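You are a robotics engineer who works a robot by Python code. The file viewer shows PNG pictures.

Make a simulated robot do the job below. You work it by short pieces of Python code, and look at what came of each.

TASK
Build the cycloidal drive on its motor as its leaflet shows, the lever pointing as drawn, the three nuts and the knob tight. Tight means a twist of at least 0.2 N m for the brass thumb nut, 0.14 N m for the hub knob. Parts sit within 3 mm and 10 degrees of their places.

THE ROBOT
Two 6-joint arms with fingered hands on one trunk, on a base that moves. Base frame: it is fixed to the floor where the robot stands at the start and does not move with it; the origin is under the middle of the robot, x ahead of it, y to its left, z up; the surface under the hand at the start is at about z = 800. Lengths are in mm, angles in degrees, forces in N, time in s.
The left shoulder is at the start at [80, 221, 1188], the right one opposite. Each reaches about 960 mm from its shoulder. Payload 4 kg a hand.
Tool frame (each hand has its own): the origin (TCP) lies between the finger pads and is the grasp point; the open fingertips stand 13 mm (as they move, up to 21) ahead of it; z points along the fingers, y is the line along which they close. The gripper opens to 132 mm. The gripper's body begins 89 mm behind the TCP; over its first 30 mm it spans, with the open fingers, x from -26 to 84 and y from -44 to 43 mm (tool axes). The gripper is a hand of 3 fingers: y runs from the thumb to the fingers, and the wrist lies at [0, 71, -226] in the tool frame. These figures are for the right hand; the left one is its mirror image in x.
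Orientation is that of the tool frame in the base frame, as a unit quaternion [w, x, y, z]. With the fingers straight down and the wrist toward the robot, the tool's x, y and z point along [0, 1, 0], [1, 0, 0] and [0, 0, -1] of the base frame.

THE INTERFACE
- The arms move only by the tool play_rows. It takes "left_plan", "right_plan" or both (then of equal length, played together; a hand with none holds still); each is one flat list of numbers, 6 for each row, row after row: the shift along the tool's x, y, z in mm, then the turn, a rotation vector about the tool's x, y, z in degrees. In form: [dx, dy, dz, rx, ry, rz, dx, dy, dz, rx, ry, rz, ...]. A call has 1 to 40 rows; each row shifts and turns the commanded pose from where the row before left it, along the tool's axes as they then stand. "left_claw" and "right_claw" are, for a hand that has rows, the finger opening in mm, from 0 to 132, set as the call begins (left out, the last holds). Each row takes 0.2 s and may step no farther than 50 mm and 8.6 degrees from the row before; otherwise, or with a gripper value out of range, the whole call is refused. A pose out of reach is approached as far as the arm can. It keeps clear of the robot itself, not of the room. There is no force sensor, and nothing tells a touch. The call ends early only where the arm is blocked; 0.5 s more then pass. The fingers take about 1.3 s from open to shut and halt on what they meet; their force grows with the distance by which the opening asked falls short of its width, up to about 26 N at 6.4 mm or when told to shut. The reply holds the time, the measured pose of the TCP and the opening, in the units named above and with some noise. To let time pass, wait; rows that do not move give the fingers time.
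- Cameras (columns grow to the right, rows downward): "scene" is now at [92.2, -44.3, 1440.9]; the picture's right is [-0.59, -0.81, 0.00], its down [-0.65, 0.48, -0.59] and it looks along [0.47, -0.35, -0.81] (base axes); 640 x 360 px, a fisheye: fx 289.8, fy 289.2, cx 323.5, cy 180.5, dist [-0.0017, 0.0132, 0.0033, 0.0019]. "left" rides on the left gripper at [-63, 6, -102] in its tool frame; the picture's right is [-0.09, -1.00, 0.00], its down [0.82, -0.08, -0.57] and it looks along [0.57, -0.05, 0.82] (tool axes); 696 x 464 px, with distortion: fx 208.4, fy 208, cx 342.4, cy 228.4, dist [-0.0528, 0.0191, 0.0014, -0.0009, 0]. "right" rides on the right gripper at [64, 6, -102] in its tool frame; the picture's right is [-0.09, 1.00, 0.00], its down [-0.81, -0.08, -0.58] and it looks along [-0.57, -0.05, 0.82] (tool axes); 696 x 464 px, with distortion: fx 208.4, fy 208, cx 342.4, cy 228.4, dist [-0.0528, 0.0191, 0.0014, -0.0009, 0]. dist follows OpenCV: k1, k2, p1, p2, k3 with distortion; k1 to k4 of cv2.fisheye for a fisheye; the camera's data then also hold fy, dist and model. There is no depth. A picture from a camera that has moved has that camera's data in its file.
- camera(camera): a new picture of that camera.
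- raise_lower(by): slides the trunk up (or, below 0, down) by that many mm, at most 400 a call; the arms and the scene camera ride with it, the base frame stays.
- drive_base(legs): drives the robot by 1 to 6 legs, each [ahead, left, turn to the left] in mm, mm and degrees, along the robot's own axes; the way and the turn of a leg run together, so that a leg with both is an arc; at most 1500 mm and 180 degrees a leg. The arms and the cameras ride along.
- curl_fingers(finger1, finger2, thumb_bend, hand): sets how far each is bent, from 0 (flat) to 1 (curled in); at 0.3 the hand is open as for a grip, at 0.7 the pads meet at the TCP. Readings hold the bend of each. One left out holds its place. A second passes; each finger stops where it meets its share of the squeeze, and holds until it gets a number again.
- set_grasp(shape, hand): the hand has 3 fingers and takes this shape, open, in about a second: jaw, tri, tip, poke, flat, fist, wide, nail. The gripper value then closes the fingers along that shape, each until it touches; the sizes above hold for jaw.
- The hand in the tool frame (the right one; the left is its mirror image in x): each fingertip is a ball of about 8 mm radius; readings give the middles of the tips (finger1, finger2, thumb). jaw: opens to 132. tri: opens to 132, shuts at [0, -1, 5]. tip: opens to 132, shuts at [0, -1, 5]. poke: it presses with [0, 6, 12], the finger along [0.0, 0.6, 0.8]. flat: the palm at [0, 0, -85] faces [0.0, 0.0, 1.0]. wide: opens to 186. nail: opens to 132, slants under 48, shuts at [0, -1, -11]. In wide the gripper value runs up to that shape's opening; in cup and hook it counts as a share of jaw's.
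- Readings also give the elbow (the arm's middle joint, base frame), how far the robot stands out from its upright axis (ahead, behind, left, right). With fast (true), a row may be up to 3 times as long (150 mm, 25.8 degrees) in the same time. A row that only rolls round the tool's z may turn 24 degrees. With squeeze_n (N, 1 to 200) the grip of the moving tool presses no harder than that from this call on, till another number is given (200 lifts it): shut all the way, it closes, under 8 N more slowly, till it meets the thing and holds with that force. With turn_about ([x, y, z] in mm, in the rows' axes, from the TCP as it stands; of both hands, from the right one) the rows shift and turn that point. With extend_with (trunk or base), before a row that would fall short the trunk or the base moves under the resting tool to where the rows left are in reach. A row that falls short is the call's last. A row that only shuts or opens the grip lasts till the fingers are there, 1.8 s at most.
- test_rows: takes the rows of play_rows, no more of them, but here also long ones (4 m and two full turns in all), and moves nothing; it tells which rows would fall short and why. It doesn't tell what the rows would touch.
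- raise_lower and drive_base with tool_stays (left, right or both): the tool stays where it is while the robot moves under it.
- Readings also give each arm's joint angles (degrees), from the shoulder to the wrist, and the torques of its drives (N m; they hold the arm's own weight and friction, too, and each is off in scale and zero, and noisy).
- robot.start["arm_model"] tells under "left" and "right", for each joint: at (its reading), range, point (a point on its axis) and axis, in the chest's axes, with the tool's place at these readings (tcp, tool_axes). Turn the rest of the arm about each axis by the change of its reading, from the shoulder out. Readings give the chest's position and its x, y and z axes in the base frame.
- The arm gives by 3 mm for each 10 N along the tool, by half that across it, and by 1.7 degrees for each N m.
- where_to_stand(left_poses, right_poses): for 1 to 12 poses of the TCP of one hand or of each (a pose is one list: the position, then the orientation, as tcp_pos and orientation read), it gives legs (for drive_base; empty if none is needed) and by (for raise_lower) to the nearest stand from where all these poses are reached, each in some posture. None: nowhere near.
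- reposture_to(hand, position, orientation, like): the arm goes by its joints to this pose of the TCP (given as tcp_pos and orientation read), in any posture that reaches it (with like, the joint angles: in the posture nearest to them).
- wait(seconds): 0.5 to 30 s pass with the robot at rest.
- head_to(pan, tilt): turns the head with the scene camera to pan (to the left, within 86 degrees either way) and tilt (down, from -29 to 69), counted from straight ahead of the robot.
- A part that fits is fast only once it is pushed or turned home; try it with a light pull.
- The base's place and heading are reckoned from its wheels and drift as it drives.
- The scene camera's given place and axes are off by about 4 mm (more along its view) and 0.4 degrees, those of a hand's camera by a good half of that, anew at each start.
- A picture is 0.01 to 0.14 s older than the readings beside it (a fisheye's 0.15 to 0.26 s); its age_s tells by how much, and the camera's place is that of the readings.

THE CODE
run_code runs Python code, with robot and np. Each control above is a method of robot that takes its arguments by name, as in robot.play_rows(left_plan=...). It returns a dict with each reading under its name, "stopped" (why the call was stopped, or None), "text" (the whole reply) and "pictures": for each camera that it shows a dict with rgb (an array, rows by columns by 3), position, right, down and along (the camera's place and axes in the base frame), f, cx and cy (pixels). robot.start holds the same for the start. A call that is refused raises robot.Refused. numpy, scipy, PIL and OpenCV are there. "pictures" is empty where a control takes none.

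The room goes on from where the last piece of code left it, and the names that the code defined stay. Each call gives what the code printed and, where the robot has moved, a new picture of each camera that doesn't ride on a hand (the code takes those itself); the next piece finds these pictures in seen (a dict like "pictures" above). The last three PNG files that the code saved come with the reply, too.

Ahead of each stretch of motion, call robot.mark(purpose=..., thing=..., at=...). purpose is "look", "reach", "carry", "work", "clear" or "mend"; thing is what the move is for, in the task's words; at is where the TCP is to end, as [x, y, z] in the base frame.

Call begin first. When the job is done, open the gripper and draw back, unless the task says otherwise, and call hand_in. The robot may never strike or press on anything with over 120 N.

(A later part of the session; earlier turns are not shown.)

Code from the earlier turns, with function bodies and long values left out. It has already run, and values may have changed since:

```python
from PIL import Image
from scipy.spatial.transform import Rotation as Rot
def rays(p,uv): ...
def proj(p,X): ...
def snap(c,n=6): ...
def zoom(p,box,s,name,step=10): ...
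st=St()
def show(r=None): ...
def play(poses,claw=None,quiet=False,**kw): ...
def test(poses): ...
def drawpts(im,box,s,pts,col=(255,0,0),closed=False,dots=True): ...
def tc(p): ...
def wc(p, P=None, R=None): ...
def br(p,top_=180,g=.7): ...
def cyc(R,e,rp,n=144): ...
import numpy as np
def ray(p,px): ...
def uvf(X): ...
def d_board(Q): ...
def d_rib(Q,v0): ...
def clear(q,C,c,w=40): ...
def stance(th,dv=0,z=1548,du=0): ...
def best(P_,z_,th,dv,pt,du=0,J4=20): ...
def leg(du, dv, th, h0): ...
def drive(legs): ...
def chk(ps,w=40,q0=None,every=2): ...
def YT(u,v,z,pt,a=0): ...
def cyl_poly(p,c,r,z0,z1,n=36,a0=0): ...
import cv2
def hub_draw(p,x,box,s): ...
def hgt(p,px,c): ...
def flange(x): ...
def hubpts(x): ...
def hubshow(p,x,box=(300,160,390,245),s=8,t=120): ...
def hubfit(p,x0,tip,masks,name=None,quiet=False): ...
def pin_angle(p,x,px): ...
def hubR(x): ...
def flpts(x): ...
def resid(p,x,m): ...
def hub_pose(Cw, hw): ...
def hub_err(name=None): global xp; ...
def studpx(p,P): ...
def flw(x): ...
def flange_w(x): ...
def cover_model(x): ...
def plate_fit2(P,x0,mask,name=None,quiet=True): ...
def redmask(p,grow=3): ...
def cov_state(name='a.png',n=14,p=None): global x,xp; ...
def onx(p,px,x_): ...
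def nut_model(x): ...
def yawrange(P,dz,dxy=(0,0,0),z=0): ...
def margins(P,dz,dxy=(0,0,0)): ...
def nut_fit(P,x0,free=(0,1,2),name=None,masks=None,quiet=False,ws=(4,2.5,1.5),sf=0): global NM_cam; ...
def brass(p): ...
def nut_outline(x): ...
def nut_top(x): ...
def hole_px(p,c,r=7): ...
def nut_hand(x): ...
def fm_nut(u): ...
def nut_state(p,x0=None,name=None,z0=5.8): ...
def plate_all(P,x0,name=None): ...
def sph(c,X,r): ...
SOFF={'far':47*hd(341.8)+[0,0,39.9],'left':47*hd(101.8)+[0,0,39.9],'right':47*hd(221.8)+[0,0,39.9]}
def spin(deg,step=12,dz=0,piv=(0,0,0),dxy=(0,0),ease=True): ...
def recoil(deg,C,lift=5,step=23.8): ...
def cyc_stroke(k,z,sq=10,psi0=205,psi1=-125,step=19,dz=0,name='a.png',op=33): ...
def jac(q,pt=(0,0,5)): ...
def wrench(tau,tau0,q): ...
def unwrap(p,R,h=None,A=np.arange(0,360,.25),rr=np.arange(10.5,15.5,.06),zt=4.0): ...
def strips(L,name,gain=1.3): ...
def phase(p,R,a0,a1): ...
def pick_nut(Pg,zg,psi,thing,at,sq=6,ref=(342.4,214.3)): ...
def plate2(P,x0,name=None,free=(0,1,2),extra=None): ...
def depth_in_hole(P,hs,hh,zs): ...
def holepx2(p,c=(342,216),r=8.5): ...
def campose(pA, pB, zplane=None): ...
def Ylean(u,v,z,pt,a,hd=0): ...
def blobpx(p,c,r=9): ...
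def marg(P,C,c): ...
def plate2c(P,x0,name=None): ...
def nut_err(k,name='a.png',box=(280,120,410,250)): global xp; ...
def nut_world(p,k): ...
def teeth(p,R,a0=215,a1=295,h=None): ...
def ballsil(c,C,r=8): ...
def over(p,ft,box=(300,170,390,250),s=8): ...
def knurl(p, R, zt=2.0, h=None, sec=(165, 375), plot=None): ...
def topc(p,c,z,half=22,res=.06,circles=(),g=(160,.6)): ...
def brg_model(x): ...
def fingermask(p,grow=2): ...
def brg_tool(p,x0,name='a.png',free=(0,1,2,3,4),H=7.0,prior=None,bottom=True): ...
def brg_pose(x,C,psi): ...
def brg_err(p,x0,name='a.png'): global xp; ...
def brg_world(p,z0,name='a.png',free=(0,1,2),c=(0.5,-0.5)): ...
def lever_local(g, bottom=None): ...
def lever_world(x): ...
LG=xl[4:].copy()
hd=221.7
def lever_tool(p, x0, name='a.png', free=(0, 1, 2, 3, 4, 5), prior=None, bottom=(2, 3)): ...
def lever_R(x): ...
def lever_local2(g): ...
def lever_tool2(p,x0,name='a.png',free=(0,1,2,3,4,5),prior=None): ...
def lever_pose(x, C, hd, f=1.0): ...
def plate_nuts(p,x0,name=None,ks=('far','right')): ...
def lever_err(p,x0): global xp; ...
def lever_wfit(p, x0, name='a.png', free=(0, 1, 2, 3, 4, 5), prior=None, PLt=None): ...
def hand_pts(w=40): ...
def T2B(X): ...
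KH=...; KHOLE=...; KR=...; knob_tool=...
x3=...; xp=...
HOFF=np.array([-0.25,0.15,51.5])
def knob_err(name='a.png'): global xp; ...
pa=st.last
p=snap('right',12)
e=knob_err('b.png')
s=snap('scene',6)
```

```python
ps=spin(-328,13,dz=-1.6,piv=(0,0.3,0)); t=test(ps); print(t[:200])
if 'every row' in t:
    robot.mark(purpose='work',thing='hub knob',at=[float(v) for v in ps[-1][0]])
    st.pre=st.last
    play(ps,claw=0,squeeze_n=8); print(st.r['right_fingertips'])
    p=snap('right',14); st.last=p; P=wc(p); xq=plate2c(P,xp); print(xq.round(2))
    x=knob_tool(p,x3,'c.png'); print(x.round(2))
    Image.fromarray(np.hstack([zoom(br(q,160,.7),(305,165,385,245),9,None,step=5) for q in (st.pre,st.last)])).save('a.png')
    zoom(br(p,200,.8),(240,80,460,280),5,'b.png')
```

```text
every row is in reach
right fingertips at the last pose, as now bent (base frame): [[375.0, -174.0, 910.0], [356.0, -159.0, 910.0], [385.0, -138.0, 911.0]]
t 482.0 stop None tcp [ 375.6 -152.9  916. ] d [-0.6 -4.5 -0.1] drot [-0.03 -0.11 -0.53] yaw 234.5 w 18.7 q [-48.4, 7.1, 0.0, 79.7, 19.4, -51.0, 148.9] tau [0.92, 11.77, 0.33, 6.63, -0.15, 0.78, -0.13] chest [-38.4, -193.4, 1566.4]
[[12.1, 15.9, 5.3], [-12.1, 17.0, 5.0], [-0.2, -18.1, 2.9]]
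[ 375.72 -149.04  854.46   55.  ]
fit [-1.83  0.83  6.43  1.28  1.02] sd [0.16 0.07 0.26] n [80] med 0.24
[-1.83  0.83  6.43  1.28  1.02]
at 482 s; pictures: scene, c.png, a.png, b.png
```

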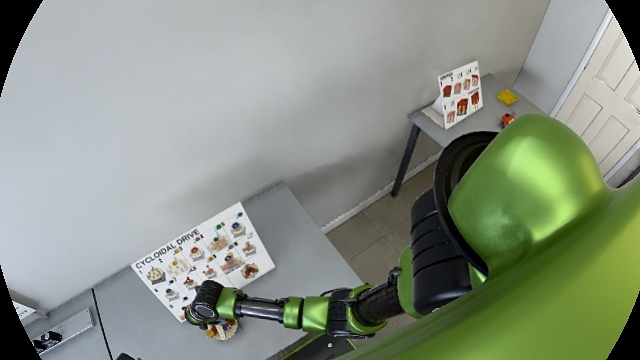

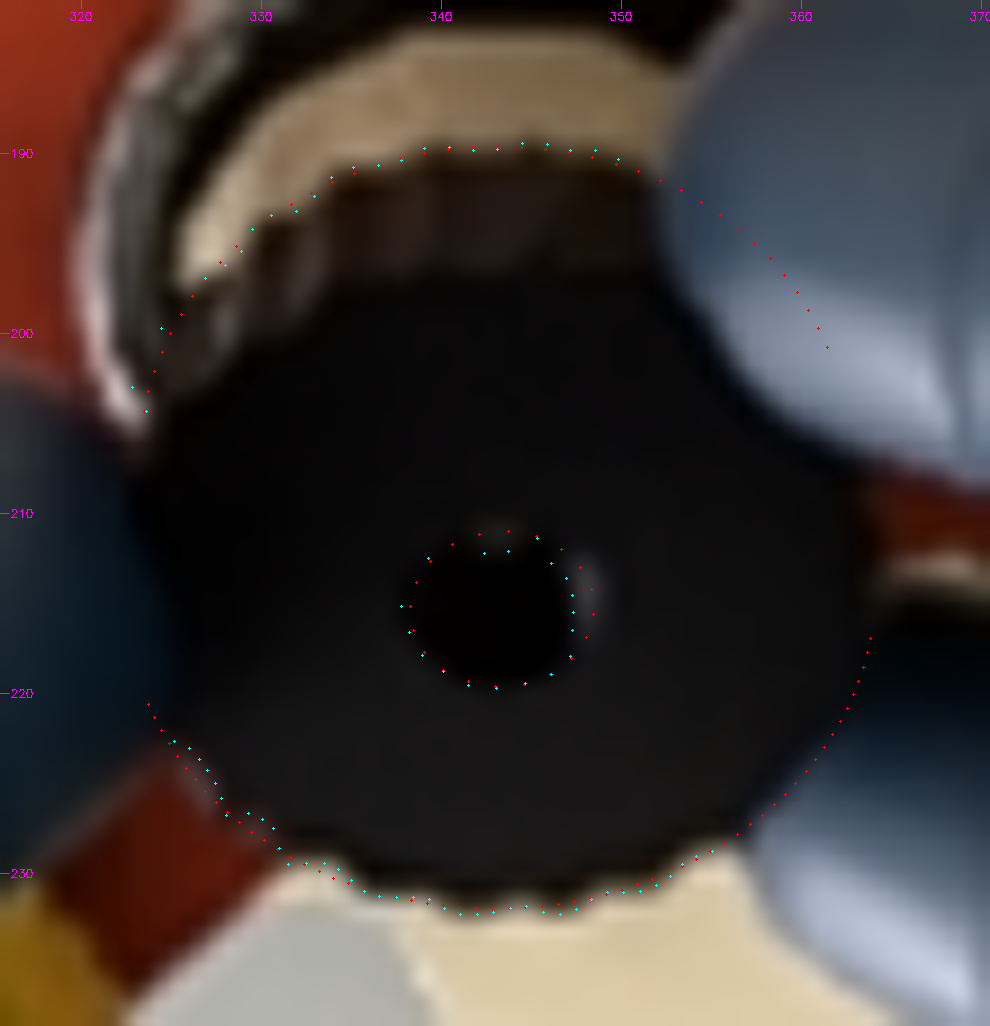

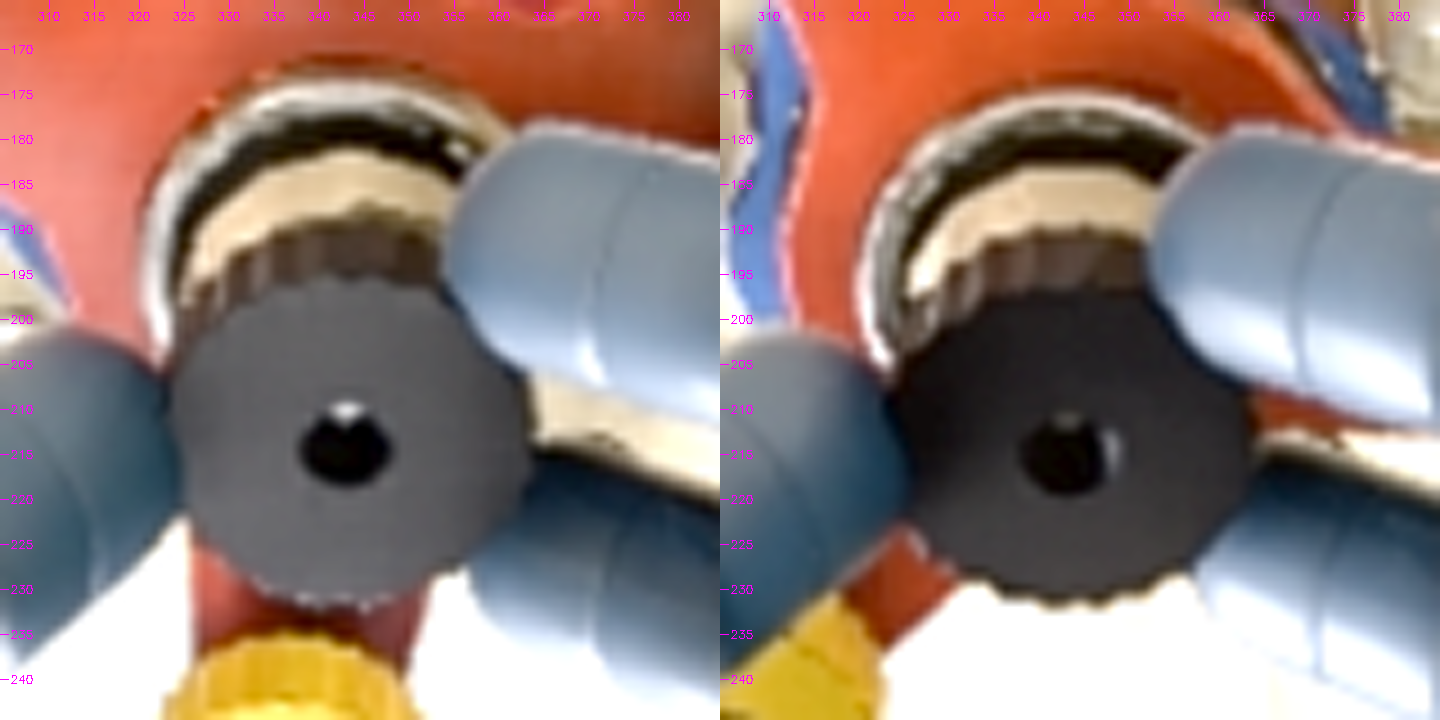

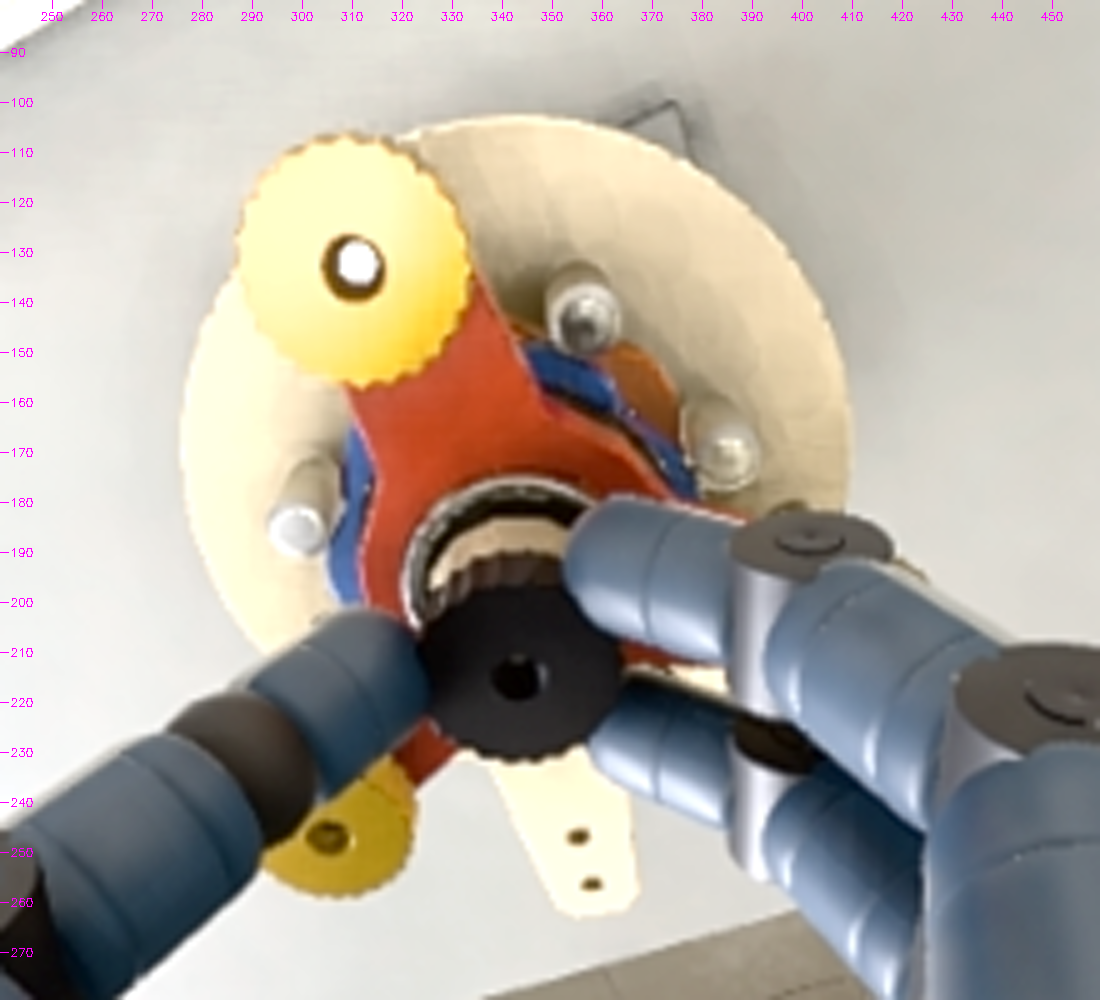

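```python
xk=x.copy()
def knob_world(p,name=None):
    global xk
    P=wc(p); xq=plate2c(P,xp)
    import io,contextlib
    with contextlib.redirect_stdout(io.StringIO()): x=knob_tool(p,xk,name,prior={2:(6.4,.01)})
    h=proj(tc(p),x[None,:3])[0]; z,lat=hgt(P,h,xq[:3]+HOFF)
    print('plate',xq[:3].round(2),'hole',h.round(2),'top height',round(z-xq[2],2),'lat',lat,'stud in tool',(st.R.T@(xq[:3]+HOFF-st.p)).round(2)); st.h=h; return xq
def lever_head(p,xq,px,zz=None):
    P=wc(p)
    for u,r in zip(px,(41.9,54.)):
        o=P['position']; d=rays(P,np.array(u,float))[0]; zs=np.arange(25,50,.05); X=o+d*((xq[2]+zs-o[2])/d[2])[:,None]; rr=np.linalg.norm(X[:,:2]-(xq[:2]+HOFF[:2]),axis=1); i=np.abs(rr-r).argmin(); v=X[i,:2]-xq[:2]-HOFF[:2]
        print('hole r',r,'z',round(zs[i],1),'heading',round(np.degrees(np.arctan2(v[1],v[0])),1))
xq=knob_world(st.last); lever_head(st.last,xq,[(354.8,246.8),(357.7,256.3)])
xl=lever_wfit(st.last,[0,0,43,0,9,163.5],'a.png',free=(2,4,5),PLt=xq[:3]+[-.25,.15,0]); print(xl.round(2))
```

```text
plate [ 375.72 -149.04  854.46] hole [343.41 215.41] top height 57.64 lat -0.2 stud in tool [-0.35  0.8  10.14]
hole r 41.9 z 38.4 heading 152.6
hole r 54.0 z 36.6 heading 152.8
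fit [  0.     0.    45.02   0.     8.1  162.69] sd [0.13 0.31 0.17] n [33] med 0.32
[  0.     0.    45.02   0.     8.1  162.69]
at 482 s; pictures: a.png
```

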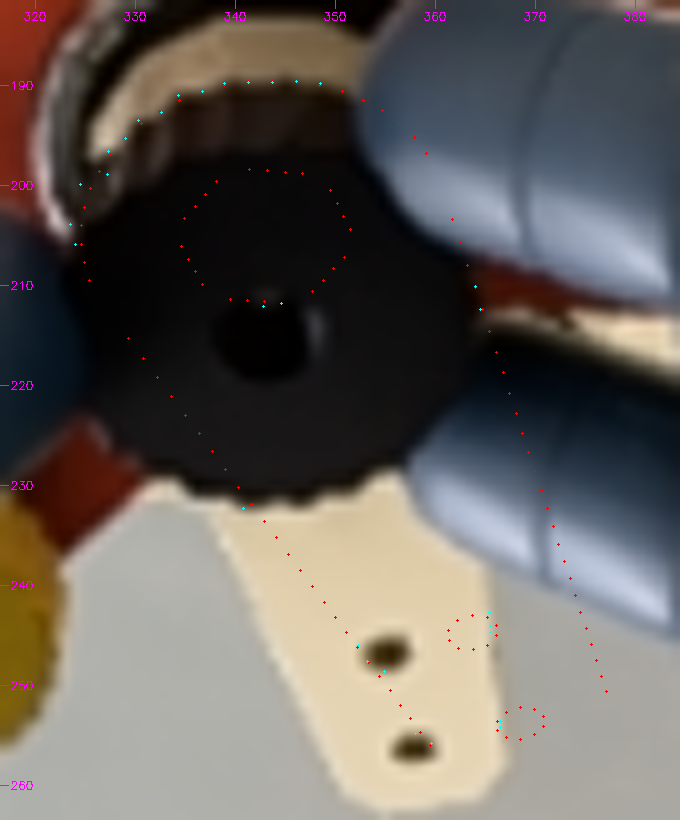

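```python
pA,pB=st.pre,st.last
RA=Rot.from_rotvec([0,0,np.radians(328)]).as_matrix()@st.R; PA=wc(pA,np.array([376.32,-148.56,917.69]),RA); PB=wc(pB)
xa=plate2c(PA,xp); xb=plate2c(PB,xp); print(xa,xb)
def rect(P,xq,h,half=65,s=7,g=.75):
    a=np.arange(-half,half,1/s); Yy,Xx=np.meshgrid(-a,-a); X=np.stack([xq[0]+Xx,xq[1]+Yy,0*Xx+xq[2]+h],-1); u=proj(P,X.reshape(-1,3)).reshape(len(a),len(a),2).astype(np.float32)
    im=cv2.remap(P['rgb'],u[...,0],u[...,1],cv2.INTER_CUBIC); im=(255*(im/255.)**g).astype(np.uint8); c=half*s
    for d in range(0,360,10):
        v=np.array([-np.sin(np.radians(d)),-np.cos(np.radians(d))]); cv2.line(im,tuple((c+v*58*s).astype(int).tolist()),tuple((c+v*(63 if d%30==0 else 60)*s).astype(int).tolist()),(255,0,255),1)
        if d%30==0: cv2.putText(im,str(d),tuple((c+v*55*s-[12,-4]).astype(int).tolist()),0,.45,(255,0,255),1)
    cv2.drawMarker(im,(c,c),(0,255,0),0,10); return im
Image.fromarray(np.hstack([rect(PA,xa,14),rect(PB,xb,14)])).save('a.png')
Image.fromarray(np.hstack([rect(PA,xa,40),rect(PB,xb,40)])).save('b.png')
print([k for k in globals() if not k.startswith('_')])
```

```text
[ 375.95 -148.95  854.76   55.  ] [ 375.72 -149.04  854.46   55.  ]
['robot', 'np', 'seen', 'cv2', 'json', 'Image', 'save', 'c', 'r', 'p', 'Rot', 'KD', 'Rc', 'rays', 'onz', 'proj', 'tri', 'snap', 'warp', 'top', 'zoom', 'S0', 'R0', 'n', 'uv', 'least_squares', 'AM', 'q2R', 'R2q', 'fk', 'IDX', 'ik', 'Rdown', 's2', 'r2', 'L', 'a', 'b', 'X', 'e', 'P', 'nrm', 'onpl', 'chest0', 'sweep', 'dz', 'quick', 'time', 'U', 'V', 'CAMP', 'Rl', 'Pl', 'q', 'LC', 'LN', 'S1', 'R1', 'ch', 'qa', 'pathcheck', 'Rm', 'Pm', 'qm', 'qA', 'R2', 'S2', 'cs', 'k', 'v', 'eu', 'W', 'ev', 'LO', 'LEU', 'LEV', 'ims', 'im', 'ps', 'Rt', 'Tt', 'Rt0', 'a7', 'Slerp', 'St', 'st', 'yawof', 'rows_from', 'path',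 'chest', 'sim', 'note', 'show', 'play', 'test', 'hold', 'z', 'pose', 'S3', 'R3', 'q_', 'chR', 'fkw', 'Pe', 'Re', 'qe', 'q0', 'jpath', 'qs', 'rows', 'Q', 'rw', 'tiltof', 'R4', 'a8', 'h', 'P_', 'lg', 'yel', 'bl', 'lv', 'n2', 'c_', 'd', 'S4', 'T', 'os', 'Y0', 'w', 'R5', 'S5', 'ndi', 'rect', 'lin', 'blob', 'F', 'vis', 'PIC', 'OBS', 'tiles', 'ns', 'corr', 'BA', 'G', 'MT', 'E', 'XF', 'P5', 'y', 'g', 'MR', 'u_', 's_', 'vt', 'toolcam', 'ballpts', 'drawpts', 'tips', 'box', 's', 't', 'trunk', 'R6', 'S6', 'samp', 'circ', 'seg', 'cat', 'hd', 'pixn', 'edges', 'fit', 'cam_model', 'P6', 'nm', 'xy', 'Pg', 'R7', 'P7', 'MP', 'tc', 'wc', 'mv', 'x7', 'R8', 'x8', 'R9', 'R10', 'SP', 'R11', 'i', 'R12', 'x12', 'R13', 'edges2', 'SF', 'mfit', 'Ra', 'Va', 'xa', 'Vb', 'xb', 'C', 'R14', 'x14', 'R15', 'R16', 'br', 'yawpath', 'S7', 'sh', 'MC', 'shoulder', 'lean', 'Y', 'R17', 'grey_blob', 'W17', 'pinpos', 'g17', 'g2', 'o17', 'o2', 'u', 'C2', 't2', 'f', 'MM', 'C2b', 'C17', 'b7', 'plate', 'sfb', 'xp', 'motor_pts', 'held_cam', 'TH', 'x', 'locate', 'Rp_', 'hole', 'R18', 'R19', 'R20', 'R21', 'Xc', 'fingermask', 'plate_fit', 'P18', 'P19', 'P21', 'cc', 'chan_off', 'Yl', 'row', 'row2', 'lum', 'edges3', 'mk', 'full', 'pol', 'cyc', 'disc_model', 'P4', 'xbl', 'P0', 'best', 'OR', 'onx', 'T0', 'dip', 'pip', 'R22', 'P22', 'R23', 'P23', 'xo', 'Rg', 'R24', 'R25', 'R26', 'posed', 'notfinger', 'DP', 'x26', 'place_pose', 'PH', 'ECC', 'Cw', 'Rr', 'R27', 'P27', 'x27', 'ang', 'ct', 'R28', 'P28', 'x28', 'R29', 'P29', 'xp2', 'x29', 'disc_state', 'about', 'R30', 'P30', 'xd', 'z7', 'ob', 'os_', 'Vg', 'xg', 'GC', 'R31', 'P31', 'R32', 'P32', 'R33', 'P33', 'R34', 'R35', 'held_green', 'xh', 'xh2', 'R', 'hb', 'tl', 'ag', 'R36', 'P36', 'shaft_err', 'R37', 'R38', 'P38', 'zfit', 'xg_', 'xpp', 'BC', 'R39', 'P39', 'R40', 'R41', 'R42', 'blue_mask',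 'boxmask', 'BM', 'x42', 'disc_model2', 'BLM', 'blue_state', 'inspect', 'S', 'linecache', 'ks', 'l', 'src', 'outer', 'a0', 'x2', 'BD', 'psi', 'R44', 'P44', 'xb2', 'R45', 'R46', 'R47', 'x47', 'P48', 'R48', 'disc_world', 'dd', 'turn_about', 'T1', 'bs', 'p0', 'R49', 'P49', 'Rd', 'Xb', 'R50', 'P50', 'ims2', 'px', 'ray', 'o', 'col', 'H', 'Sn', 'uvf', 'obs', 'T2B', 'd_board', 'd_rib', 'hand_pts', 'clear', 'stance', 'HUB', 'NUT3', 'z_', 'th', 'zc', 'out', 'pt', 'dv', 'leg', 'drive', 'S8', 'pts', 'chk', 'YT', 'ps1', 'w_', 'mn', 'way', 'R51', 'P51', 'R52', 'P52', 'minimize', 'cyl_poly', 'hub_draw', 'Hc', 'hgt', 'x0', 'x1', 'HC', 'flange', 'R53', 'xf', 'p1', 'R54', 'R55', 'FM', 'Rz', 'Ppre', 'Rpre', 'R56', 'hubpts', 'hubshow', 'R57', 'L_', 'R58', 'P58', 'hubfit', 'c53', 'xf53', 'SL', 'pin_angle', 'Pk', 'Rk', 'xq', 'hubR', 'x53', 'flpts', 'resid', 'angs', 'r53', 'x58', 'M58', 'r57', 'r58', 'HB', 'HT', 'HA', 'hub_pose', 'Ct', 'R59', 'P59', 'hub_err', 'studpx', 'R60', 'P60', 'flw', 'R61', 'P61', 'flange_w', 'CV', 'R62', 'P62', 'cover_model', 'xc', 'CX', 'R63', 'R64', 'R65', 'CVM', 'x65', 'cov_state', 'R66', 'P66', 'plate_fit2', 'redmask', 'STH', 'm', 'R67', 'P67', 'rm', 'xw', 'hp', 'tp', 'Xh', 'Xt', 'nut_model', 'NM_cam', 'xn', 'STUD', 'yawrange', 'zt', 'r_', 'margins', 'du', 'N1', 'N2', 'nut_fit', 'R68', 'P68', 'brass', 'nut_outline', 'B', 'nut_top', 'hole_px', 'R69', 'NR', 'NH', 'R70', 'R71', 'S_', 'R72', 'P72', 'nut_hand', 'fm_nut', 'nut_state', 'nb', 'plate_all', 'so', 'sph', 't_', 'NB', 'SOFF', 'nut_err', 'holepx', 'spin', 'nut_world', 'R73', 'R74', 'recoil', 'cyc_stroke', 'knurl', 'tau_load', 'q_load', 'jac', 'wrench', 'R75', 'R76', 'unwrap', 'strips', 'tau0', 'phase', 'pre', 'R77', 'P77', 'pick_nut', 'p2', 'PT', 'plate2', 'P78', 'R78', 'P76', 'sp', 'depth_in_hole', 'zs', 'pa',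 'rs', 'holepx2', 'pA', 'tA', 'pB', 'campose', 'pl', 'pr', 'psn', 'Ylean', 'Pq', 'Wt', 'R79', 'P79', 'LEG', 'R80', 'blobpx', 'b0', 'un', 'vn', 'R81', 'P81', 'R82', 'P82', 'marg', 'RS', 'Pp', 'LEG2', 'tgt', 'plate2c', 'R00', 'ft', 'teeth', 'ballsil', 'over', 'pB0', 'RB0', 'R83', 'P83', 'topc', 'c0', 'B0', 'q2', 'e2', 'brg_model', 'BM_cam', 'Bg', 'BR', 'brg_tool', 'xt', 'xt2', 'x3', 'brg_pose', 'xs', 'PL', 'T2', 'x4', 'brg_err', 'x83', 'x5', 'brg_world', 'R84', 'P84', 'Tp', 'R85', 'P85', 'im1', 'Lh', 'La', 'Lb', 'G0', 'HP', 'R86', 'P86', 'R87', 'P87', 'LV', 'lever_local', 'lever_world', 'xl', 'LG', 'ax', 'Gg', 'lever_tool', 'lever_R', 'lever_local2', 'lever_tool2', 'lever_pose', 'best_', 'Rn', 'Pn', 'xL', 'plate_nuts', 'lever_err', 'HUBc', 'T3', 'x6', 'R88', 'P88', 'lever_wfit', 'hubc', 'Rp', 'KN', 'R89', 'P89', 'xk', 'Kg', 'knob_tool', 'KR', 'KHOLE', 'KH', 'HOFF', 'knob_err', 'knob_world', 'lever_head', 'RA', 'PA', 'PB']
at 482 s; pictures: a.png, b.png
```

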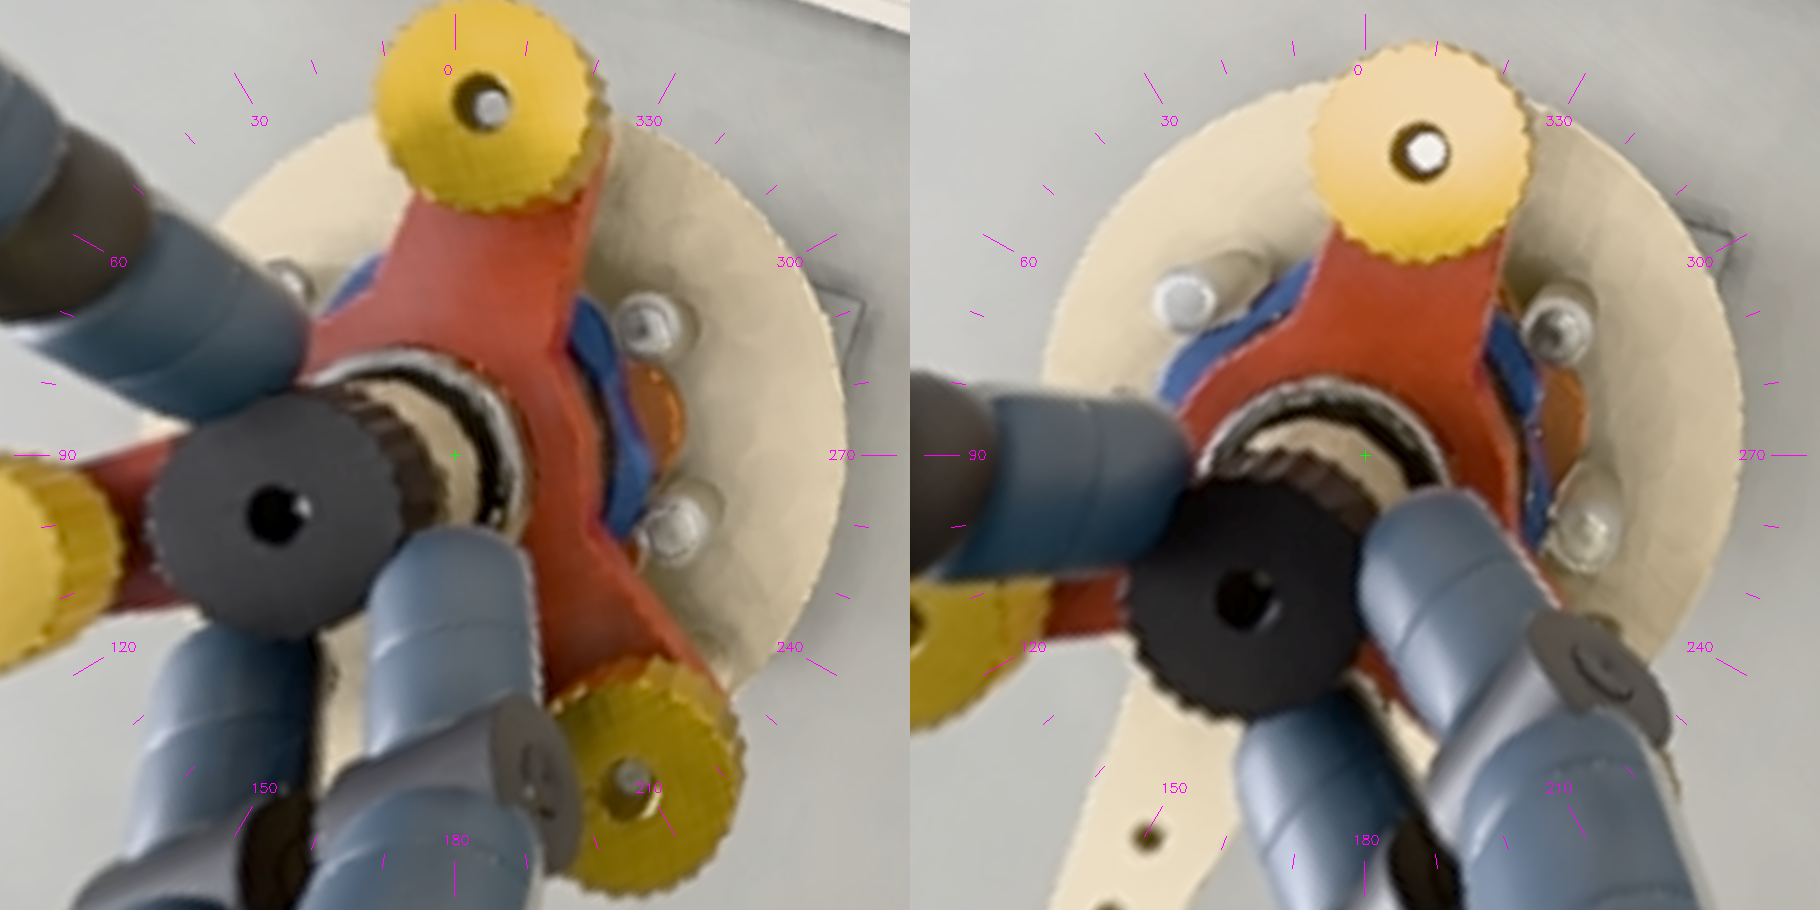

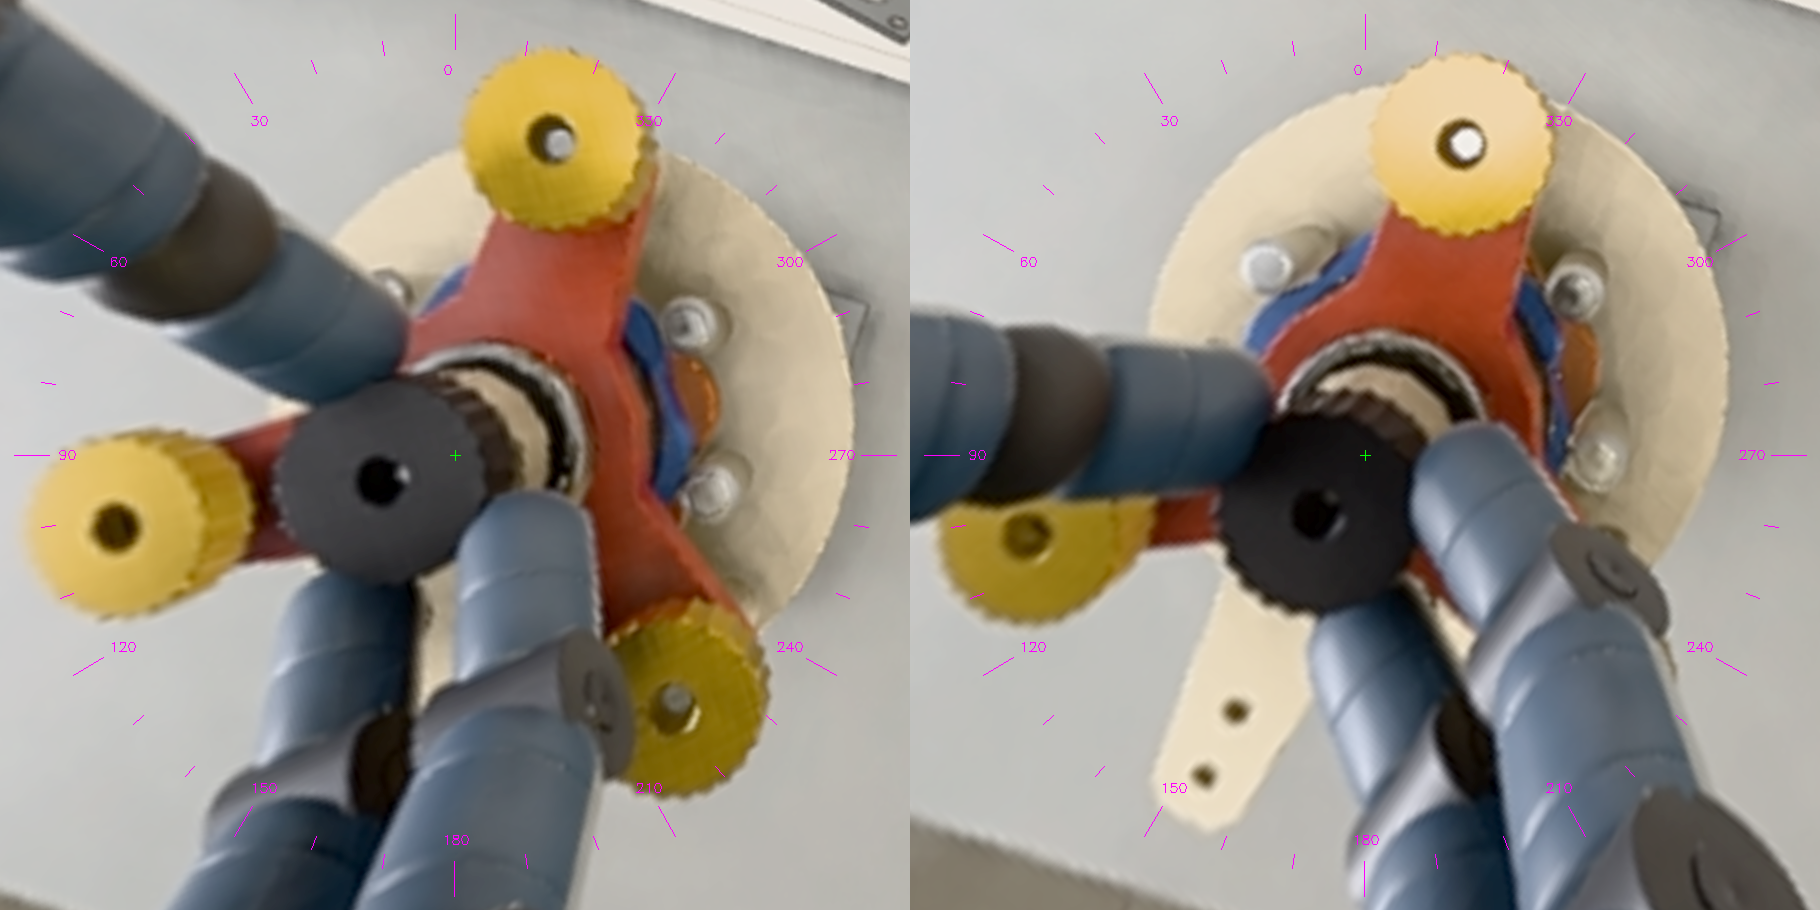

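```python
for n in ['DP','PH','ECC','OR','BLM','BD','HB','HT','HA','xd','xb2','FM']:
    print(n, np.round(globals()[n],2) if not callable(globals()[n]) and np.size(globals()[n])<30 else type(globals()[n]))
```

```text
DP [ 5.46  1.88 18.    4.89 10.03]
PH 251.3
ECC 2.0
OR [ 182.2 -521.3    0. ]
BLM <class 'function'>
BD [ 414.5 -558.5    0. ]
HB [ 374.8 -148.6    0. ]
HT [0.5 1.4]
HA -10.5
xd [ 373.46 -154.42  872.7   103.87    5.46    1.88   18.      4.89   10.03]
xb2 [ 416.5  -556.17  806.14    5.15    5.46    1.88   18.      4.89   10.03   -0.34   -0.49]
FM <class 'function'>
at 482 s; pictures: none, as the robot has not moved
```

```python
def disc_over(P,xq,ph=251.3,rot=None,box=(270,115,420,260),s=6,zo=9,zb=16.7):
    im=zoom(br(P,200,.8),box,s,None); rot=-(ph-251.3)/6 if rot is None else rot
    for sg,zz,col in ((1,zo,(0,255,0)),(-1,zb,(255,255,0))):
        Pq,N=cyc(33,1.88,5.46,240); a=np.radians(251.3+rot+(0 if sg>0 else 30)); M=np.array([[np.cos(a),np.sin(a),0],[-np.sin(a),np.cos(a),0]])
        drawpts(im,box,s,proj(P,xq[:3]+sg*2*hd(ph)+[0,0,zz]+Pq@M),col)
    return im
Image.fromarray(np.hstack([disc_over(PA,xa),disc_over(PB,xb)])).save('a.png')
Image.fromarray(np.hstack([disc_over(PB,xb,281),disc_over(PB,xb,311)])).save('b.png')
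```

```text
Traceback (most recent call last):
  File "code277", line 7, in <module>
    Image.fromarray(np.hstack([disc_over(PA,xa),disc_over(PB,xb)])).save('a.png')
                               ~~~~~~~~~^^^^^^^
  File "code277", line 5, in disc_over
    drawpts(im,box,s,proj(P,xq[:3]+sg*2*hd(ph)+[0,0,zz]+Pq@M),col)
                                        ~~^^^^
TypeError: 'float' object is not callable
at 482 s; pictures: none, as the robot has not moved
```

```python
def hd(a): return np.array([np.cos(np.radians(a)),np.sin(np.radians(a)),0.])
Image.fromarray(np.hstack([disc_over(PA,xa),disc_over(PB,xb)])).save('a.png')
Image.fromarray(np.hstack([disc_over(PB,xb,281),disc_over(PB,xb,311)])).save('b.png')
```

```text
at 482 s; pictures: a.png, b.png
```

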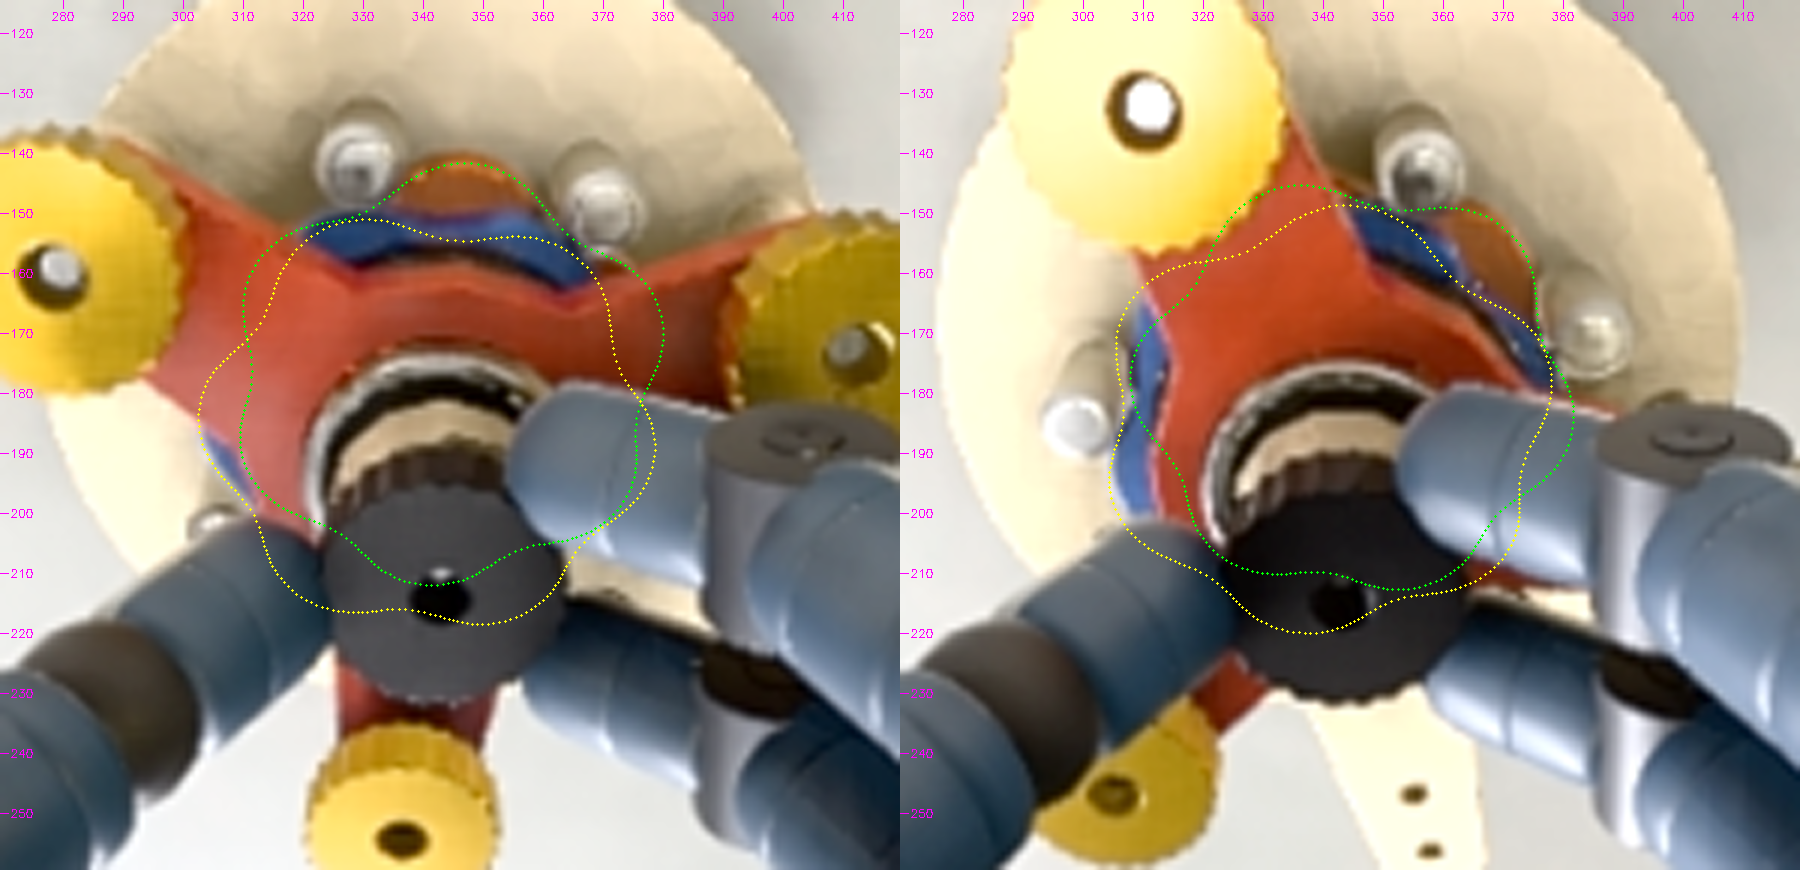

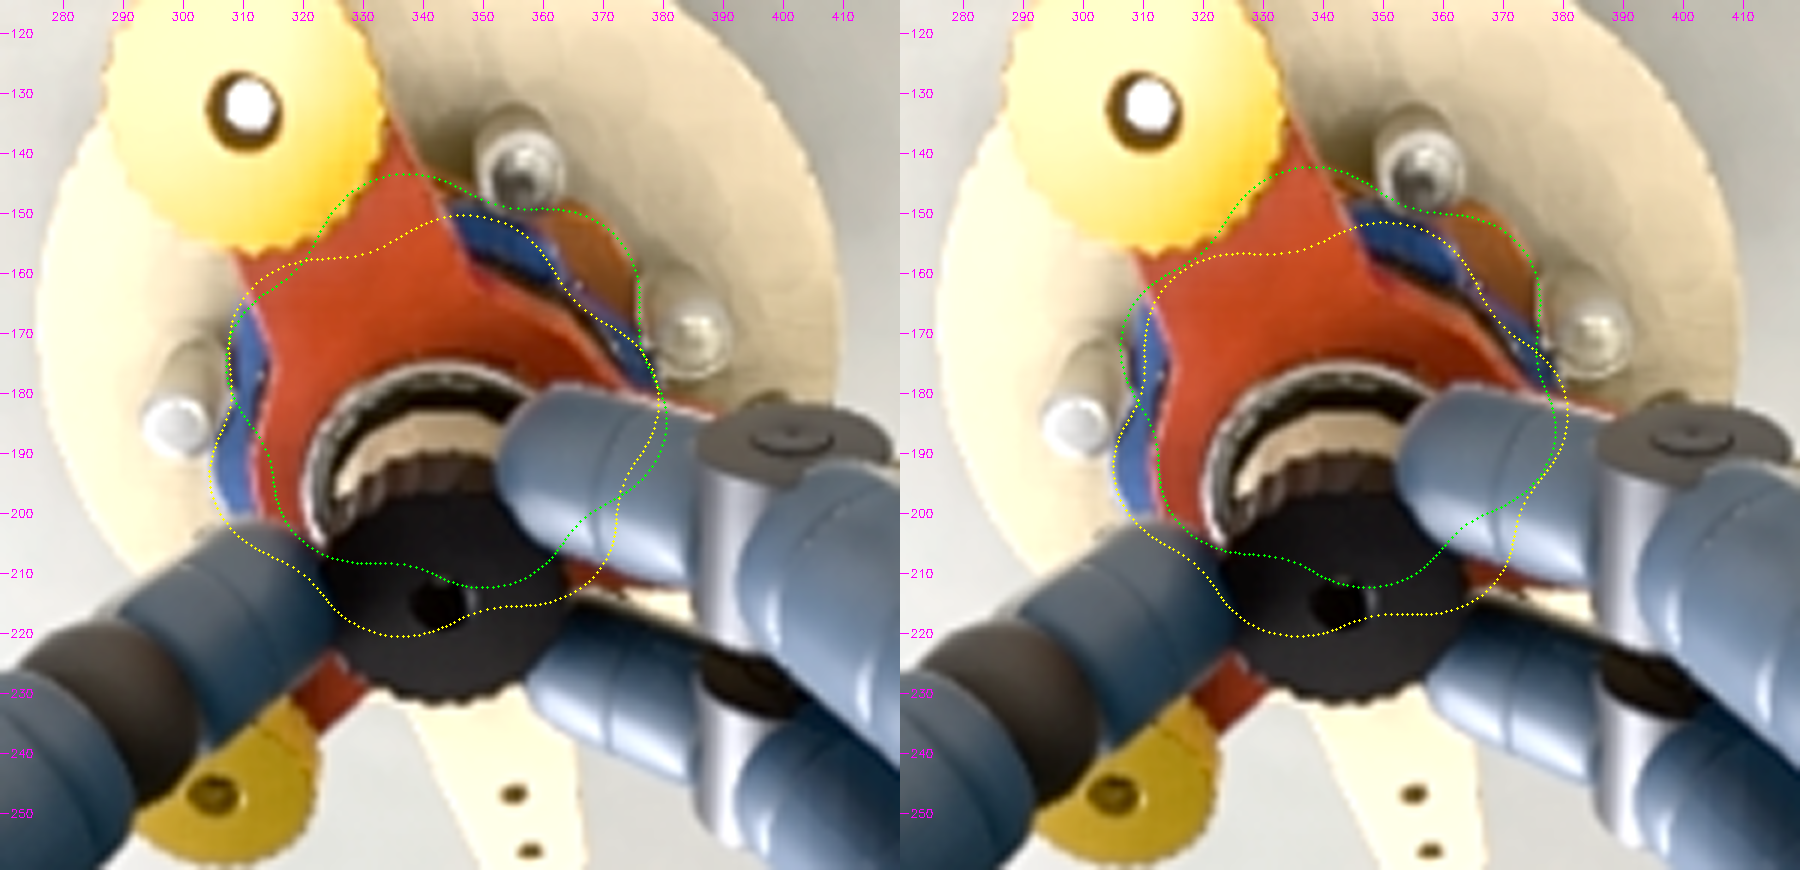

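```python
def rect2(P,xq,h,half=45,s=10,g=.7):
    a=np.arange(-half,half,1/s); Yy,Xx=np.meshgrid(-a,-a); X=np.stack([xq[0]+Xx,xq[1]+Yy,0*Xx+xq[2]+h],-1); u=proj(P,X.reshape(-1,3)).reshape(len(a),len(a),2).astype(np.float32)
    im=cv2.remap(P['rgb'],u[...,0],u[...,1],cv2.INTER_CUBIC); return np.ascontiguousarray((255*(im/255.)**g).astype(np.uint8))
def ov(im,c,rot,col,half=45,s=10):
    Pq,N=cyc(33,1.88,5.46,200); a=np.radians(rot); M=np.array([[np.cos(a),np.sin(a)],[-np.sin(a),np.cos(a)]])
    for q in Pq@M+c: cv2.circle(im,(int((half-q[1])*s),int((half-q[0])*s)),1,col,-1)
    return im
Image.fromarray(np.hstack([ov(rect2(P_,x_,14.5),-2*hd(251.3)[:2],281.3,(255,255,0)) for P_,x_ in ((PA,xa),(PB,xb))])).save('a.png')
Image.fromarray(np.hstack([ov(rect2(P_,x_,7.5),2*hd(251.3)[:2],251.3,(0,255,0)) for P_,x_ in ((PA,xa),(PB,xb))])).save('b.png')
```

```text
at 482 s; pictures: a.png, b.png
```

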